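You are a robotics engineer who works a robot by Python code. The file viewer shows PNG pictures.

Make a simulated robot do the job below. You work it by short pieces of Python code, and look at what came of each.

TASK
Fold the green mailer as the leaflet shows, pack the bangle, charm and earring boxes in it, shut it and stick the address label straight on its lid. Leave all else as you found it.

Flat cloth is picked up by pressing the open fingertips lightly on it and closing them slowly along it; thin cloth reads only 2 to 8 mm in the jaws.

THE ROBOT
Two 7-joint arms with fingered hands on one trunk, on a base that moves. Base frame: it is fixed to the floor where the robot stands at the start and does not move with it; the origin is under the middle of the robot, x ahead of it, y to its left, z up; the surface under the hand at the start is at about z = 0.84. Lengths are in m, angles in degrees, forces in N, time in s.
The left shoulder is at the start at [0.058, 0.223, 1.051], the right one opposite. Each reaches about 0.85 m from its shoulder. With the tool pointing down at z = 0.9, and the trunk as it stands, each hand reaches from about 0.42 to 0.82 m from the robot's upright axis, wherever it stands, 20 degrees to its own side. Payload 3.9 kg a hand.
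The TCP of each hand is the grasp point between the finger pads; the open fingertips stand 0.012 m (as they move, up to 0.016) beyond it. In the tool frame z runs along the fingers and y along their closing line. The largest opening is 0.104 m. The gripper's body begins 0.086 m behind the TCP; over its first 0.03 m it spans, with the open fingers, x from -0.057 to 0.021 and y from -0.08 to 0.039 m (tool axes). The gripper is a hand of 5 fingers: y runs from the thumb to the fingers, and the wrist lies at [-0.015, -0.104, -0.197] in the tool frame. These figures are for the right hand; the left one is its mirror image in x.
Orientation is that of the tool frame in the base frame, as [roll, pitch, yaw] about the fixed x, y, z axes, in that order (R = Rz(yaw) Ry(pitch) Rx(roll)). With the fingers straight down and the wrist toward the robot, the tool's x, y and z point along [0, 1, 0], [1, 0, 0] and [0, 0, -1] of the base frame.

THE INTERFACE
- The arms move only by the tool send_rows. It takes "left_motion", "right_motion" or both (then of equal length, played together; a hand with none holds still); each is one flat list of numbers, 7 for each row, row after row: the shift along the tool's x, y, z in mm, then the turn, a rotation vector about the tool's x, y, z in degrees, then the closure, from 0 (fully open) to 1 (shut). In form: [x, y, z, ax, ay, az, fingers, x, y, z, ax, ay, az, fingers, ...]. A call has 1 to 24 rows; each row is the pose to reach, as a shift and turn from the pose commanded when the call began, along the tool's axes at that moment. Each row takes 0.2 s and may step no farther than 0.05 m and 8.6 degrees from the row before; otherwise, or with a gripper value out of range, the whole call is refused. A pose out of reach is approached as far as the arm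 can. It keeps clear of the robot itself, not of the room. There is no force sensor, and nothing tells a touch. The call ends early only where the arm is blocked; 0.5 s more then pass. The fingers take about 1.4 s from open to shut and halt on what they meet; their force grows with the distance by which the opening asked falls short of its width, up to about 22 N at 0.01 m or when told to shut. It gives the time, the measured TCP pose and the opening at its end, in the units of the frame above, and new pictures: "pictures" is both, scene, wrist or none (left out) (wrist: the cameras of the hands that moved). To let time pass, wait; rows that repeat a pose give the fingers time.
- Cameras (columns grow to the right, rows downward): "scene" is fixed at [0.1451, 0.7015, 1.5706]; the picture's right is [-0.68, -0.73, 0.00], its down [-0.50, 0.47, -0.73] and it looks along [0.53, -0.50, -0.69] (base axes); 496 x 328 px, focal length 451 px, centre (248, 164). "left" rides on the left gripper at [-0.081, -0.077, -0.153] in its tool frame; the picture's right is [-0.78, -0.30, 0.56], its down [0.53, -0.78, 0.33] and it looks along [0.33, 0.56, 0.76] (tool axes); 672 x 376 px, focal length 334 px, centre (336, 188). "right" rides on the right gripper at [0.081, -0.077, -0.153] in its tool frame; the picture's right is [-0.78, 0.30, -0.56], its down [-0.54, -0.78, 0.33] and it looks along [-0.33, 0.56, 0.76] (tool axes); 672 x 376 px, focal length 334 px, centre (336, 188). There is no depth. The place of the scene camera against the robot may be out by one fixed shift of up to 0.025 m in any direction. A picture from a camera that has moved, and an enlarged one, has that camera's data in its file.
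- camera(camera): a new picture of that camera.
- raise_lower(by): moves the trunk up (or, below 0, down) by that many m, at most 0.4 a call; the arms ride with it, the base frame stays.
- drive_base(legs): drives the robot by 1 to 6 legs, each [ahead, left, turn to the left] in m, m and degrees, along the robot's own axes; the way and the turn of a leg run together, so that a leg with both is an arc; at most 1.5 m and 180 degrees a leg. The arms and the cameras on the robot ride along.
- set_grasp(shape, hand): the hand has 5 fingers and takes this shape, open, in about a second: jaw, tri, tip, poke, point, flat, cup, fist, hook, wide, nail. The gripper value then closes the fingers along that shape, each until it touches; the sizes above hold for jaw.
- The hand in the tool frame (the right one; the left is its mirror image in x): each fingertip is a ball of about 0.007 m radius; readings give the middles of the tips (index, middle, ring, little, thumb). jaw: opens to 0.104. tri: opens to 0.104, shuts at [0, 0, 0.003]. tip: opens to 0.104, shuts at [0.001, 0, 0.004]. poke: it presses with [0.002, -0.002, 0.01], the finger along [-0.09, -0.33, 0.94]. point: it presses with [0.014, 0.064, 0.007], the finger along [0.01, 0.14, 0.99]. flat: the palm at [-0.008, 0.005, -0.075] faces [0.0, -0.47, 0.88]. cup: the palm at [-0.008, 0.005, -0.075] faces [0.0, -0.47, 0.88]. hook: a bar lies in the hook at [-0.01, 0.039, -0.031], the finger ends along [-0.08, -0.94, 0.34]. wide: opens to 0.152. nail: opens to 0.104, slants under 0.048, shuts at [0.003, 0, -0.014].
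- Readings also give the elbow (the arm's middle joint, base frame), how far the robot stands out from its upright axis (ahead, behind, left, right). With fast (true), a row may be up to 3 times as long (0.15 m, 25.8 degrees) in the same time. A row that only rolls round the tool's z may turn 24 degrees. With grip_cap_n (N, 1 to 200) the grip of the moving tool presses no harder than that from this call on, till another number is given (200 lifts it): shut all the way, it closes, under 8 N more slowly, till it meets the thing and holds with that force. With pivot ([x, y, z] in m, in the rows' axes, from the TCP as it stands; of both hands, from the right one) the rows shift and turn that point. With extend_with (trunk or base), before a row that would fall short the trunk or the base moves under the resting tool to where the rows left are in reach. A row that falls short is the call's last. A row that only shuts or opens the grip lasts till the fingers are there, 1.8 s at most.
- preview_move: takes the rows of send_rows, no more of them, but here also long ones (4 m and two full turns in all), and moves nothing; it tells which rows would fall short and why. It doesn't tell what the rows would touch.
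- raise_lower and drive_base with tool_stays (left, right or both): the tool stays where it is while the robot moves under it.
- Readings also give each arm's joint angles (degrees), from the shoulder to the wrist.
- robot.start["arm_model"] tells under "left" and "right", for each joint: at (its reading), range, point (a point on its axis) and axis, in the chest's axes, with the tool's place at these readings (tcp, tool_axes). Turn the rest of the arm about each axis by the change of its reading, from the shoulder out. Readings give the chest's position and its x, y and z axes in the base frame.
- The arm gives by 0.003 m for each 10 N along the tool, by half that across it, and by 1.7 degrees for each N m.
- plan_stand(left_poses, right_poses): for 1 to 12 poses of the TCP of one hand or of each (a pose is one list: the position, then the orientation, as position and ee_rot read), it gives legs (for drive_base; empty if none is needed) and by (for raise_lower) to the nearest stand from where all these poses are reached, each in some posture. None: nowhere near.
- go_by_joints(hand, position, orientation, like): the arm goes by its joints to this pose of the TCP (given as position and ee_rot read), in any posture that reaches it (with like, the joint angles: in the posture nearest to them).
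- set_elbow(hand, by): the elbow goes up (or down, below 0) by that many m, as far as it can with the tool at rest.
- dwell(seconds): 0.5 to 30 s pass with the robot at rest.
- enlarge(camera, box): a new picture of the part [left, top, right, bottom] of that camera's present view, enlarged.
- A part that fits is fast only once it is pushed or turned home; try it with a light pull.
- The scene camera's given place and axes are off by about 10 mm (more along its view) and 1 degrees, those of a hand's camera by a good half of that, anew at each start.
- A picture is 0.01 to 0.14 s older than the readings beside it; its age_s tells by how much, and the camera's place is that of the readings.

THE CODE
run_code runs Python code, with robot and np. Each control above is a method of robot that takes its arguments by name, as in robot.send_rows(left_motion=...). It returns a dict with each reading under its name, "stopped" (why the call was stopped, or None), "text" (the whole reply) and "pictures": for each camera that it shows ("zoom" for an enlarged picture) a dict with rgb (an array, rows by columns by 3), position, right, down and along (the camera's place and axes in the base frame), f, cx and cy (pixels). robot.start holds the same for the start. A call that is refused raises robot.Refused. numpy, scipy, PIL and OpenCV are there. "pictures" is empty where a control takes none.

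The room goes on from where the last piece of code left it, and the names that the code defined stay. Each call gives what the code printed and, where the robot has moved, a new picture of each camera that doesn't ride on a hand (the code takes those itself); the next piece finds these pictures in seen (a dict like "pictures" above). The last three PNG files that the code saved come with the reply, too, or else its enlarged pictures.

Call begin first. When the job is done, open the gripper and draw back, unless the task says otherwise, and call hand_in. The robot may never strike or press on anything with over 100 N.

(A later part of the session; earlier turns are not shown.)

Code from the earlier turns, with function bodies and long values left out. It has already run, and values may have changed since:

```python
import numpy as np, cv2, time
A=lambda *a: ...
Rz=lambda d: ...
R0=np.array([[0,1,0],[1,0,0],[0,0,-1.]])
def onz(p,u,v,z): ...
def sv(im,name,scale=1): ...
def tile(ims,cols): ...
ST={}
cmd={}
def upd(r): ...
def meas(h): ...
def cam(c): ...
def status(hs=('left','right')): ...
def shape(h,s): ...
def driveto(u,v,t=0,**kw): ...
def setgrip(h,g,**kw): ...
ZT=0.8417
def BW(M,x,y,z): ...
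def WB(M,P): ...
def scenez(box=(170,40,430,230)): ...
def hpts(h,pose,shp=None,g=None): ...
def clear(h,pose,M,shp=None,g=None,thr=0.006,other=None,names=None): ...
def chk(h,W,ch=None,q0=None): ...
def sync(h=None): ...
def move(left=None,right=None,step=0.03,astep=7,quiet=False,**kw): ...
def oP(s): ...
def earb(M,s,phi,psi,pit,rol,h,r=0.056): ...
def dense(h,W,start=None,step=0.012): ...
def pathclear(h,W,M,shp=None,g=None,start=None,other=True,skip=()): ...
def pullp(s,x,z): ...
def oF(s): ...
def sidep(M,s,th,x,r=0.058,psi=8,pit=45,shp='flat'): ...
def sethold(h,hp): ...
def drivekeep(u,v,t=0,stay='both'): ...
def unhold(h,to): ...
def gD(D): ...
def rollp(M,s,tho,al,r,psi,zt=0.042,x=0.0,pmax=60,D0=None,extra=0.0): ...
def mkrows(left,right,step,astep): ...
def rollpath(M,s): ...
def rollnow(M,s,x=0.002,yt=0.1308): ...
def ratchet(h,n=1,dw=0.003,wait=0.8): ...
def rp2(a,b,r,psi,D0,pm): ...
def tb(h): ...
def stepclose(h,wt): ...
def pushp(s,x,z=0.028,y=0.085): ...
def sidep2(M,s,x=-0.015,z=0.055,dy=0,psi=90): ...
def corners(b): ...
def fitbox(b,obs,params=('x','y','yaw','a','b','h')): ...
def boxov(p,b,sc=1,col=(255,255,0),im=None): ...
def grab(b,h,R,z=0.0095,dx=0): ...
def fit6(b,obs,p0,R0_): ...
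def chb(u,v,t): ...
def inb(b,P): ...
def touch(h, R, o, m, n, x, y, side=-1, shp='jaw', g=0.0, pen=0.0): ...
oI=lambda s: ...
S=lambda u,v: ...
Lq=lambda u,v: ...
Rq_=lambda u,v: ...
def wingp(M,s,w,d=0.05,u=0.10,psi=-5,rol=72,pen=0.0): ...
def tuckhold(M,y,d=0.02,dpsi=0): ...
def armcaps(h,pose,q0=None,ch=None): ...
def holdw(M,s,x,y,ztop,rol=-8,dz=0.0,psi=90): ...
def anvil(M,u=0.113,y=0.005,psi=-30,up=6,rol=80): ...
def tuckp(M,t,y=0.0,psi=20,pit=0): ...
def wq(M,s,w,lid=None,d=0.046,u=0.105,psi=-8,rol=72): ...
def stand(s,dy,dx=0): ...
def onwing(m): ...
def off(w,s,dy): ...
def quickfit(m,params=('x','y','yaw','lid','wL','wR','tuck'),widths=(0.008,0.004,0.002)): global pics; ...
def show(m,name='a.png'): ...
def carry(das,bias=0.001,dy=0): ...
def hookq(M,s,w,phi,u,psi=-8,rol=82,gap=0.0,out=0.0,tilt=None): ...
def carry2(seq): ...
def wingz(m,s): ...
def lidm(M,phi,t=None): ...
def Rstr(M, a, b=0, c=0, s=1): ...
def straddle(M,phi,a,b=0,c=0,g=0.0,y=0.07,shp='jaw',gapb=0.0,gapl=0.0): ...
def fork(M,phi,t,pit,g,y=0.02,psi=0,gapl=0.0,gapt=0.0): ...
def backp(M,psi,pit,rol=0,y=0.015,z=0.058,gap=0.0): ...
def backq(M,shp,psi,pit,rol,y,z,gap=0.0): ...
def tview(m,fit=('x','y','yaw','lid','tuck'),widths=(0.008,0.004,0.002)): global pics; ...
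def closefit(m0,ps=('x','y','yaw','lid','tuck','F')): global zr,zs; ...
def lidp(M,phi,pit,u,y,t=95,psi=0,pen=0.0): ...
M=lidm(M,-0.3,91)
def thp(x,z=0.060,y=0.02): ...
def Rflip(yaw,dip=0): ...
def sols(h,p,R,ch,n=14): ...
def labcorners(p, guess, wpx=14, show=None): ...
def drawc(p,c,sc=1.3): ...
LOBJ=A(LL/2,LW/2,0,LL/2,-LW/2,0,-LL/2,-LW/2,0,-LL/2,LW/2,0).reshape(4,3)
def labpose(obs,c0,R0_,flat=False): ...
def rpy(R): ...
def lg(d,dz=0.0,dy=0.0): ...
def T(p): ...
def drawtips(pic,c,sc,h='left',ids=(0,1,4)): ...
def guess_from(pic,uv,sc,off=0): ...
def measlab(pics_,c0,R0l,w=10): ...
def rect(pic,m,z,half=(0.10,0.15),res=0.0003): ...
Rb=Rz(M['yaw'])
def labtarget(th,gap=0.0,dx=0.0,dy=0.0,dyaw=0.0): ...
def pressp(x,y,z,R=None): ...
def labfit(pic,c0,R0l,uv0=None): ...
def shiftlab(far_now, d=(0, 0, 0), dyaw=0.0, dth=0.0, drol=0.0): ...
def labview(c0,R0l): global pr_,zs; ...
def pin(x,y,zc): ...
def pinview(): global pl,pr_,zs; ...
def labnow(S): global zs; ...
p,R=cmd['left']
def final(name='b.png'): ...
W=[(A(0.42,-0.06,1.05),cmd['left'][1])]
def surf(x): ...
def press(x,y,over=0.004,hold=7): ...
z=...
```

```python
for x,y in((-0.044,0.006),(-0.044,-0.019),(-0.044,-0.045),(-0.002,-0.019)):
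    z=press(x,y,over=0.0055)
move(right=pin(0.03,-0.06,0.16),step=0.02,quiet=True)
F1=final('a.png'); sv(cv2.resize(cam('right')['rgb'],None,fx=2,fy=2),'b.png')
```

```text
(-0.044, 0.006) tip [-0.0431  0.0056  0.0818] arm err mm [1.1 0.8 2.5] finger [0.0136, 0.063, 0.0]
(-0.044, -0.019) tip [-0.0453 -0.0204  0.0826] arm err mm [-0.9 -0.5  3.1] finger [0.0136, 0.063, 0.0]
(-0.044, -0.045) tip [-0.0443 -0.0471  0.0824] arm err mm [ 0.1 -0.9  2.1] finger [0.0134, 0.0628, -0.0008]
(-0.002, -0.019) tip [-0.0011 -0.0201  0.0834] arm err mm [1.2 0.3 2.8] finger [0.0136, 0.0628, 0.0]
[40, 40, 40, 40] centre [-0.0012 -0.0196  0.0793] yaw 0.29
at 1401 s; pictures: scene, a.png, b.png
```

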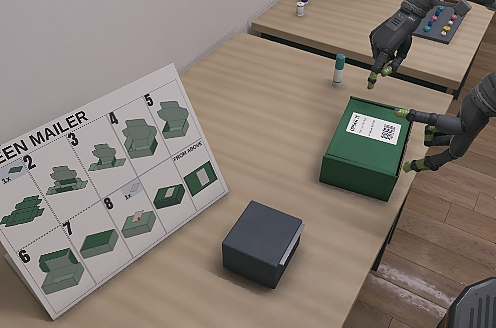

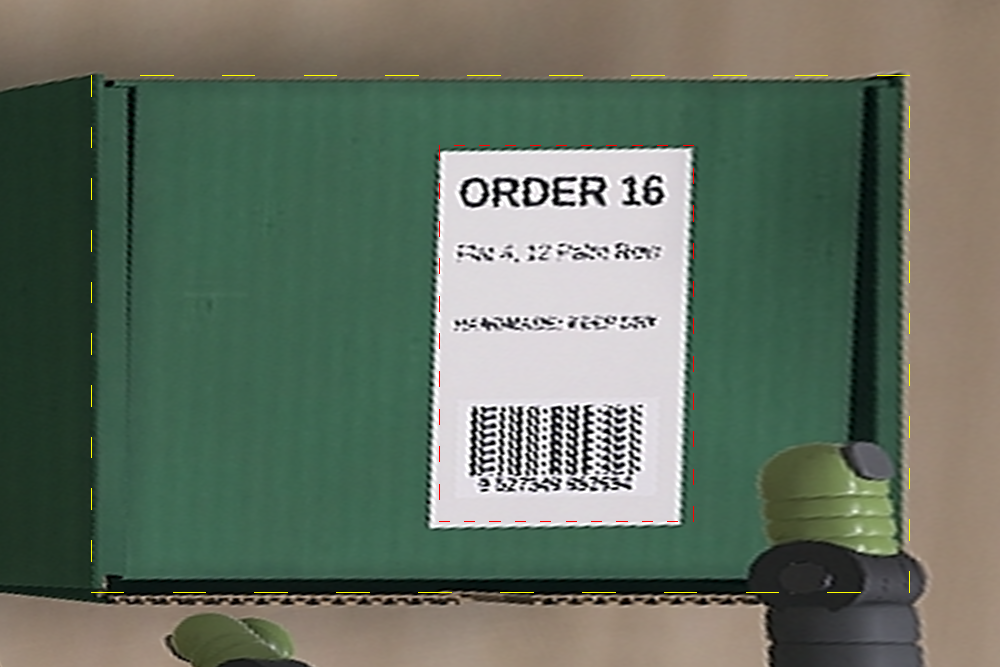

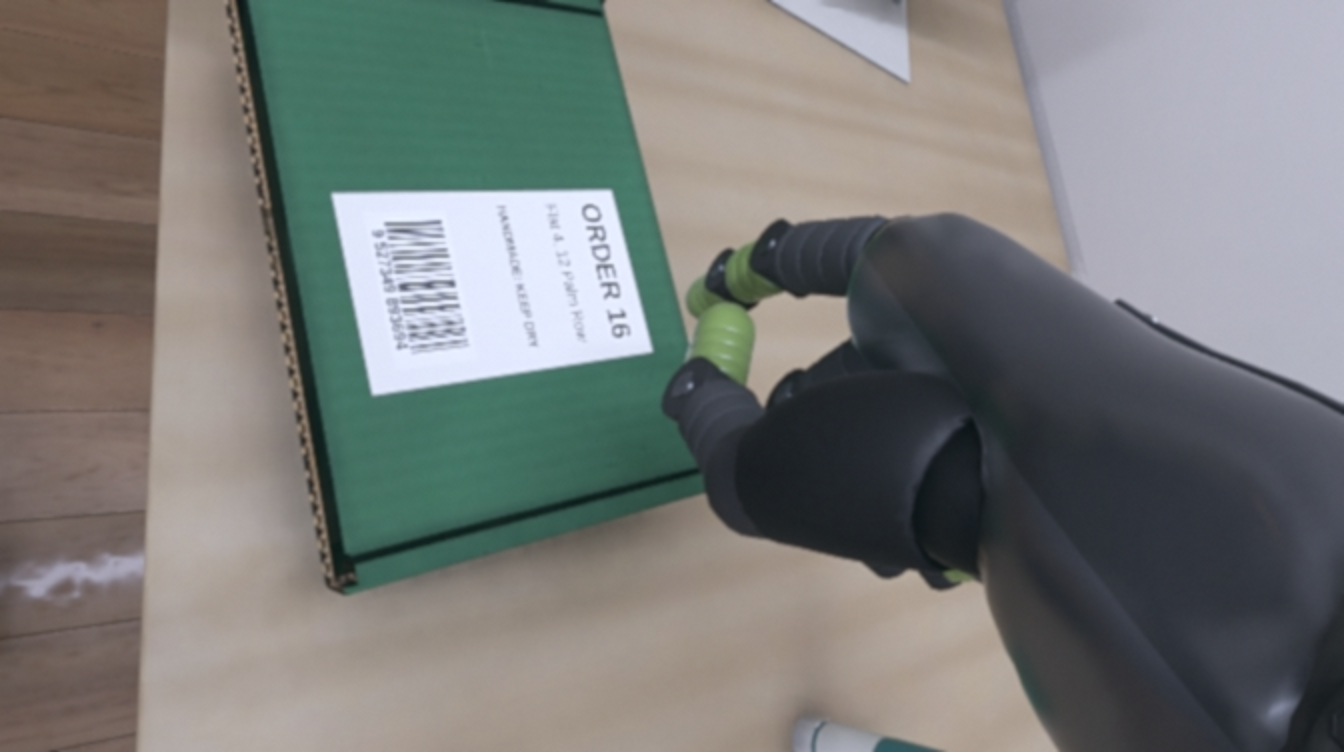

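```python
z0=surf(-0.002)+0.0065
move(right=pin(-0.002,-0.023,z0+0.012),step=0.02,quiet=True); move(right=pin(-0.002,-0.023,z0-0.0018),step=0.002,quiet=True)
p,R=meas('right')[:2]; print(WB(M,p+R@np.array(ST['right_fingertips'][0])).round(4))
move(right=pin(-0.002,-0.017,z0-0.0018),step=0.001,quiet=True)
p,R=meas('right')[:2]; print(WB(M,p+R@np.array(ST['right_fingertips'][0])).round(4))
z=scenez((330,85,425,160))
move(right=pin(-0.002,-0.017,z0+0.012),step=0.003,quiet=True); move(right=pin(0.03,-0.06,0.16),step=0.02,quiet=True)
F2=final('a.png'); print(((F2-F1)*1000).round(1)); sv(drawc(z,[],2),'b.png')
```

```text
[-0.0019 -0.0246  0.0835]
[-0.0017 -0.0186  0.0838]
[40, 40, 40, 40] centre [-0.0012 -0.0196  0.0793] yaw 0.30
[[-0.  0.  0.]
 [-0.  0.  0.]
 [ 0. -0.  0.]
 [-0.  0.  0.]]
at 1412 s; pictures: scene, a.png, b.png
```

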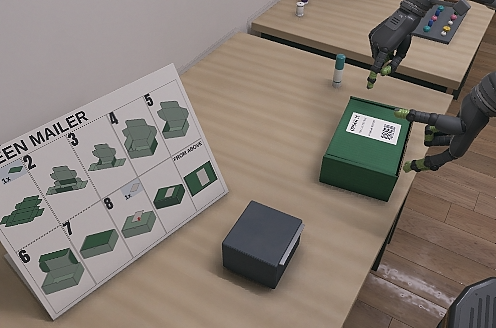

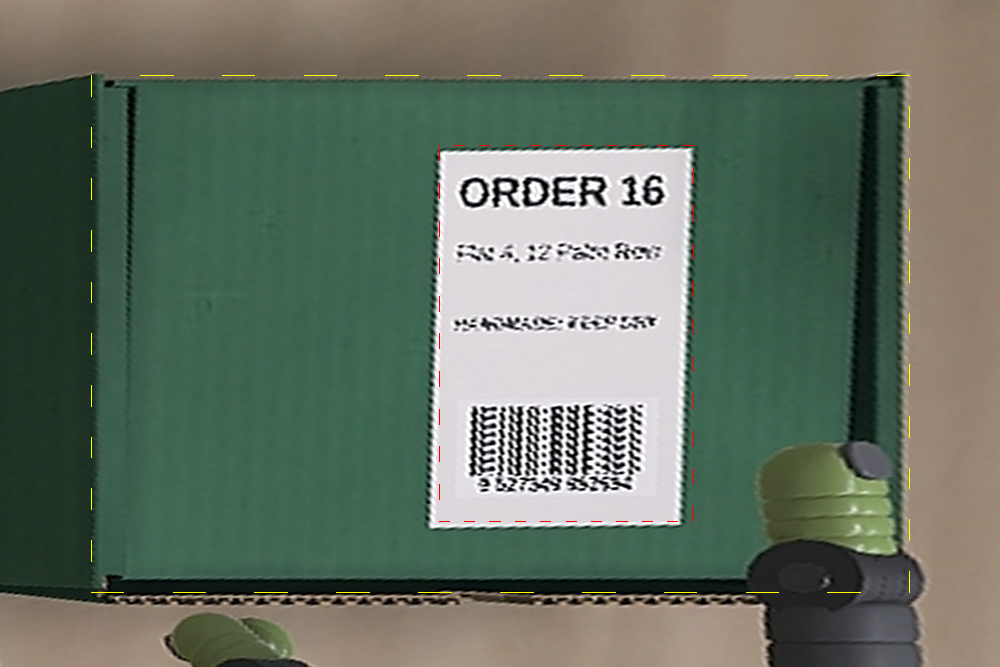

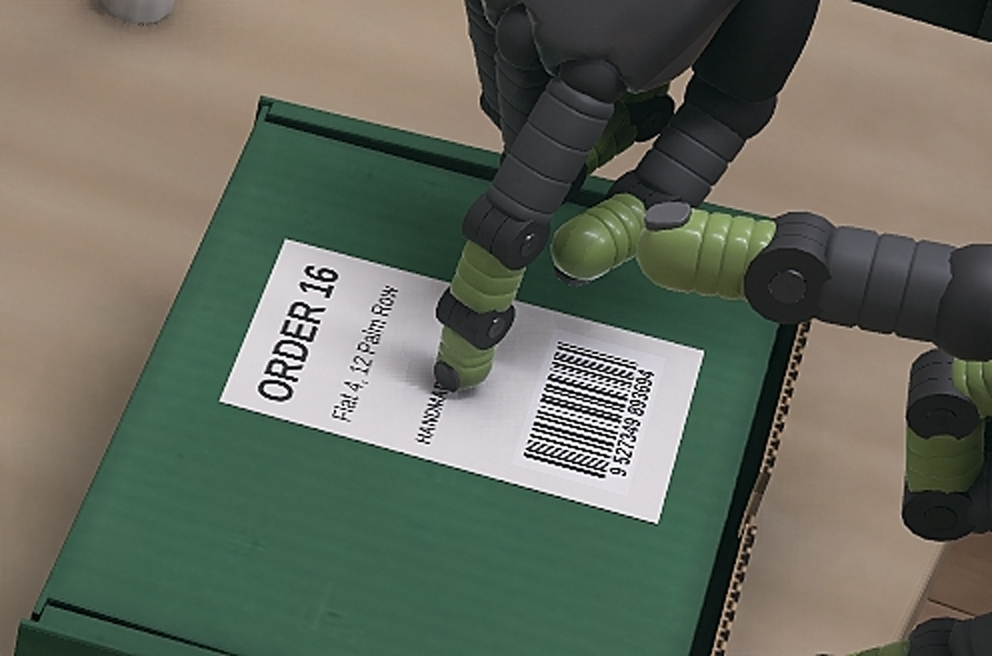

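```python
move(right=pin(-0.002,-0.022,z0+0.012),step=0.02,quiet=True); move(right=pin(-0.002,-0.022,z0-0.0036),step=0.002,quiet=True)
p,R=meas('right')[:2]; print(WB(M,p+R@np.array(ST['right_fingertips'][0])).round(4),((p-cmd['right'][0])*1000).round(1))
move(right=pin(-0.002,-0.016,z0-0.0036),step=0.001,quiet=True)
p,R=meas('right')[:2]; print(WB(M,p+R@np.array(ST['right_fingertips'][0])).round(4),((p-cmd['right'][0])*1000).round(1))
move(right=pin(-0.002,-0.016,z0+0.012),step=0.003,quiet=True); move(right=pin(0.03,-0.06,0.16),step=0.02,quiet=True)
F3=final('a.png'); print(((F3-F1)*1000).round(1))
```

```text
[-0.0019 -0.0214  0.0826] [-0.   1.2  0.8]
[-0.0026 -0.0177  0.0828] [-0.1 -0.3  0.7]
[40, 40, 40, 40] centre [-0.0012 -0.0196  0.0793] yaw 0.31
[[-0.  0.  0.]
 [ 0.  0.  0.]
 [ 0.  0.  0.]
 [-0. -0.  0.]]
at 1422 s; pictures: scene, a.png
```

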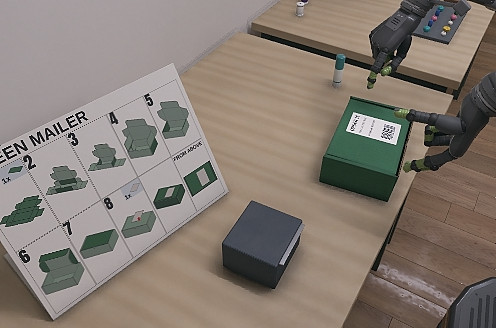

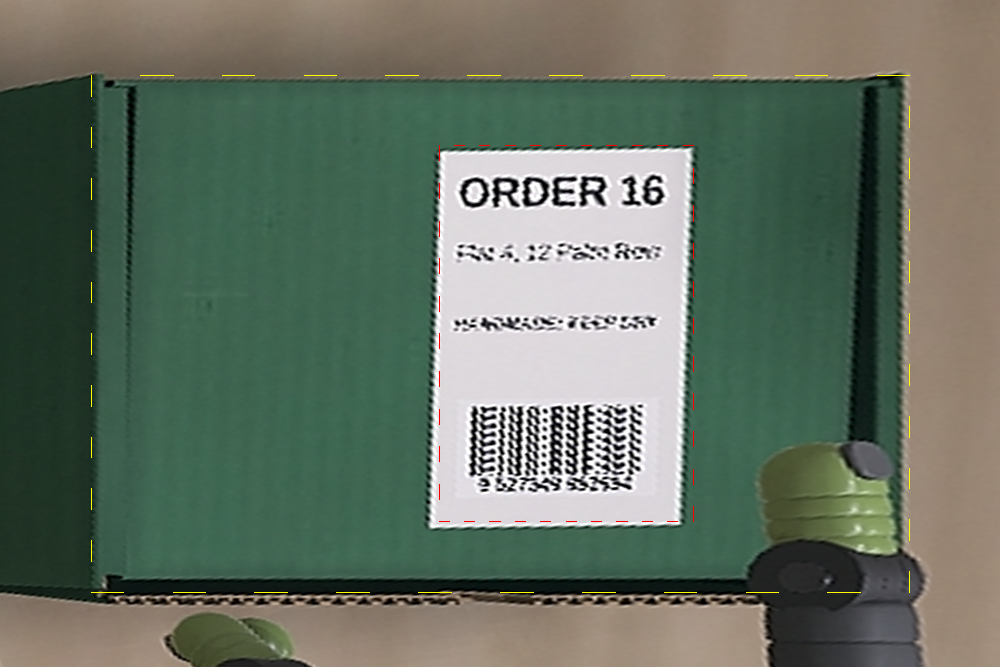

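```python
W=[(A(0.46,-0.40,1.08),Rz(10)@R0)]; chk('right',W); move(right=W,quiet=True)
shape('right','jaw'); shape('left','jaw'); setgrip('right',0); setgrip('left',0)
move(left=(cmd['left'][0]+A(-0.02,0.02,0.03),cmd['left'][1]),quiet=True)
driveto(-0.26,-0.37,8); status()
upd(robot.dwell(seconds=15))
p=cam('scene'); st=robot.start['pictures']['scene']['rgb']
sv(tile([cv2.resize(x,None,fx=1.9,fy=1.9,interpolation=cv2.INTER_CUBIC) for x in(st,p['rgb'])],2),'a.png')
zb=scenez((305,85,430,210)); sv(cv2.resize(zb['rgb'],None,fx=2.4,fy=2.4,interpolation=cv2.INTER_CUBIC),'b.png')
F4=final('c.png'); print(((F4-F1)*1000).round(1))
```

```text
[ 0.46 -0.4   1.08] [104.  31. -67.  96.  66. -97.  56.] 
left true-cmd mm [-0.8  0.  -1.2] deg 0.05
right true-cmd mm [-1.1 -0.6  0. ] deg 0.04
base [-0.2617 -0.3714  8.1   ] None
left p [ 0.2417 -0.0532  1.0795] err mm [ 0.8 -0.   1.2] ang 0.0 w 0.0977 q [110.4, 51.2, -78.7, 111.3, 78.3, -95.3, -119.6]
right p [ 0.3029 -0.4124  1.0799] err mm [ 1.1  0.6 -0. ] ang 0.0 w 0.1015 q [108.2, 33.2, -73.4, 95.8, 70.2, -93.0, 57.1]
[40, 40, 40, 40] centre [-0.0012 -0.0196  0.0793] yaw 0.30
[[-0.  0.  0.]
 [ 0.  0.  0.]
 [ 0. -0.  0.]
 [-0. -0.  0.]]
at 1448 s; pictures: scene, a.png, b.png, c.png
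```

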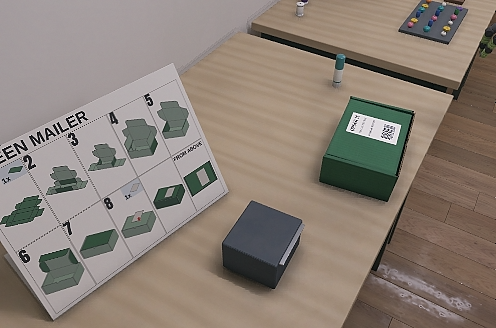

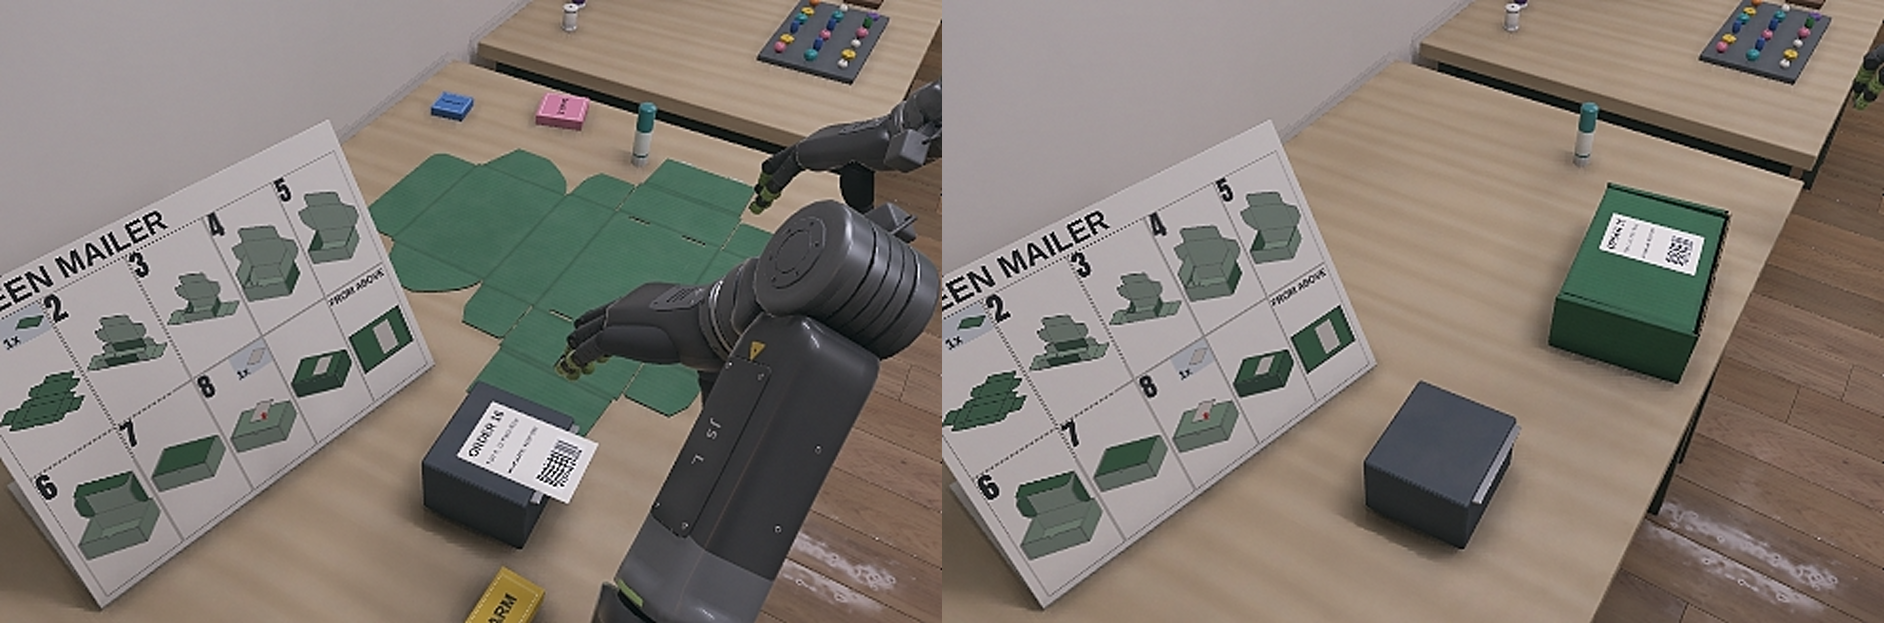

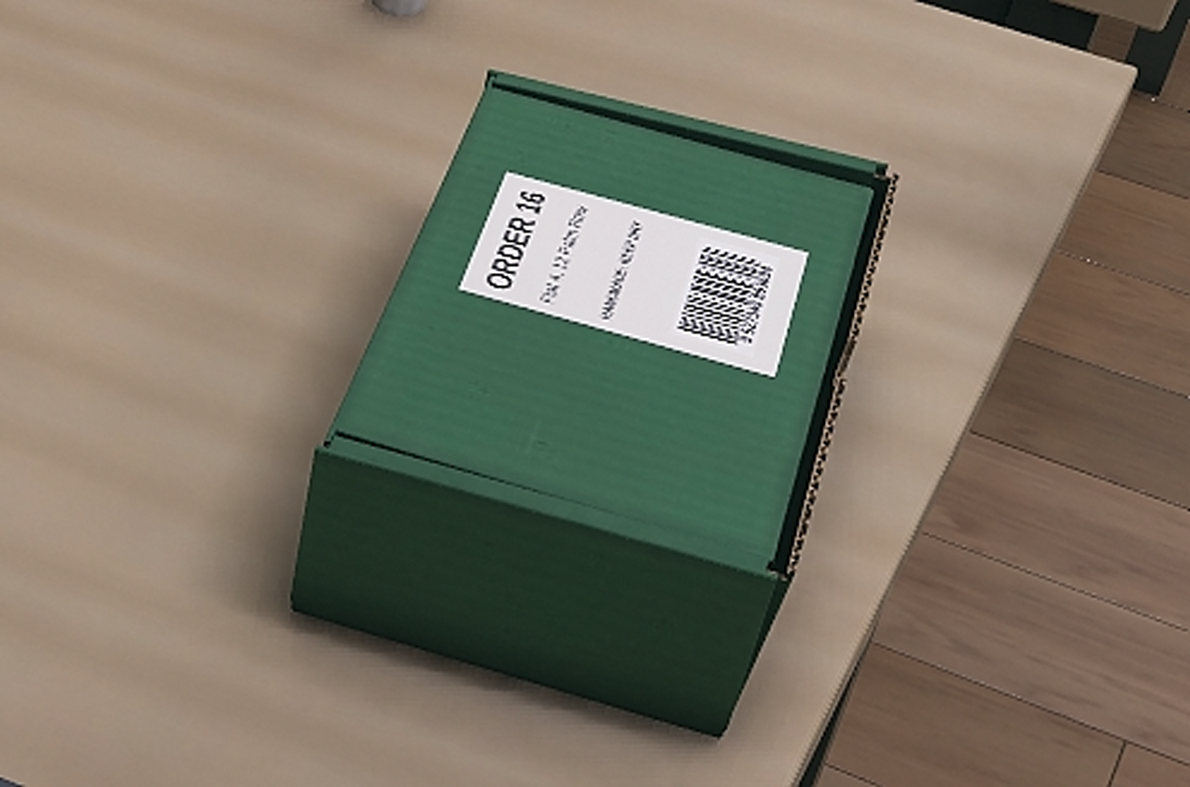

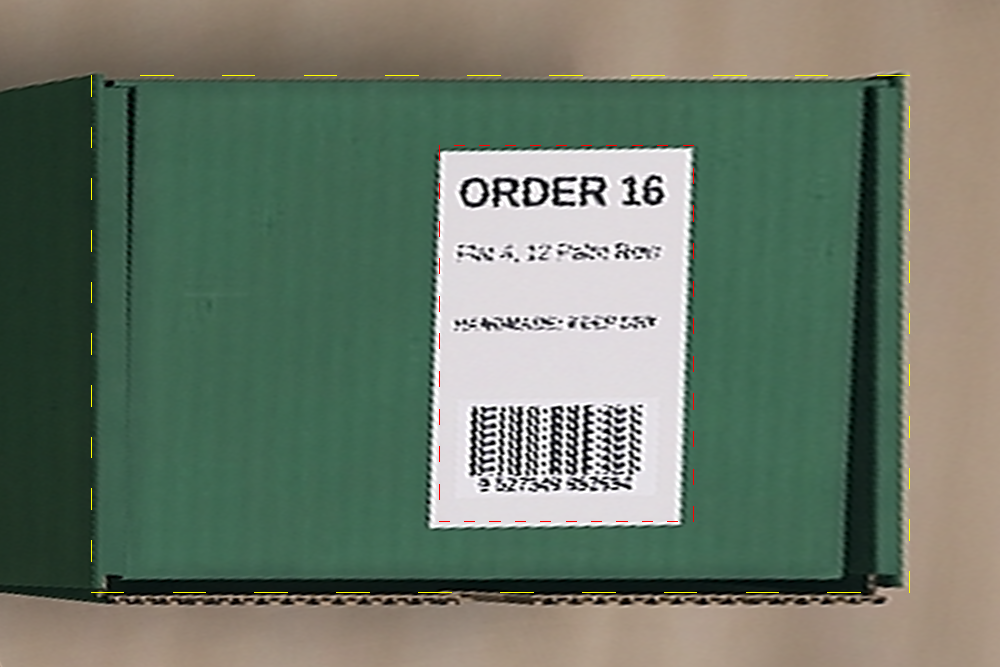

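Request:
hand_in()

```text
Handed in.
```

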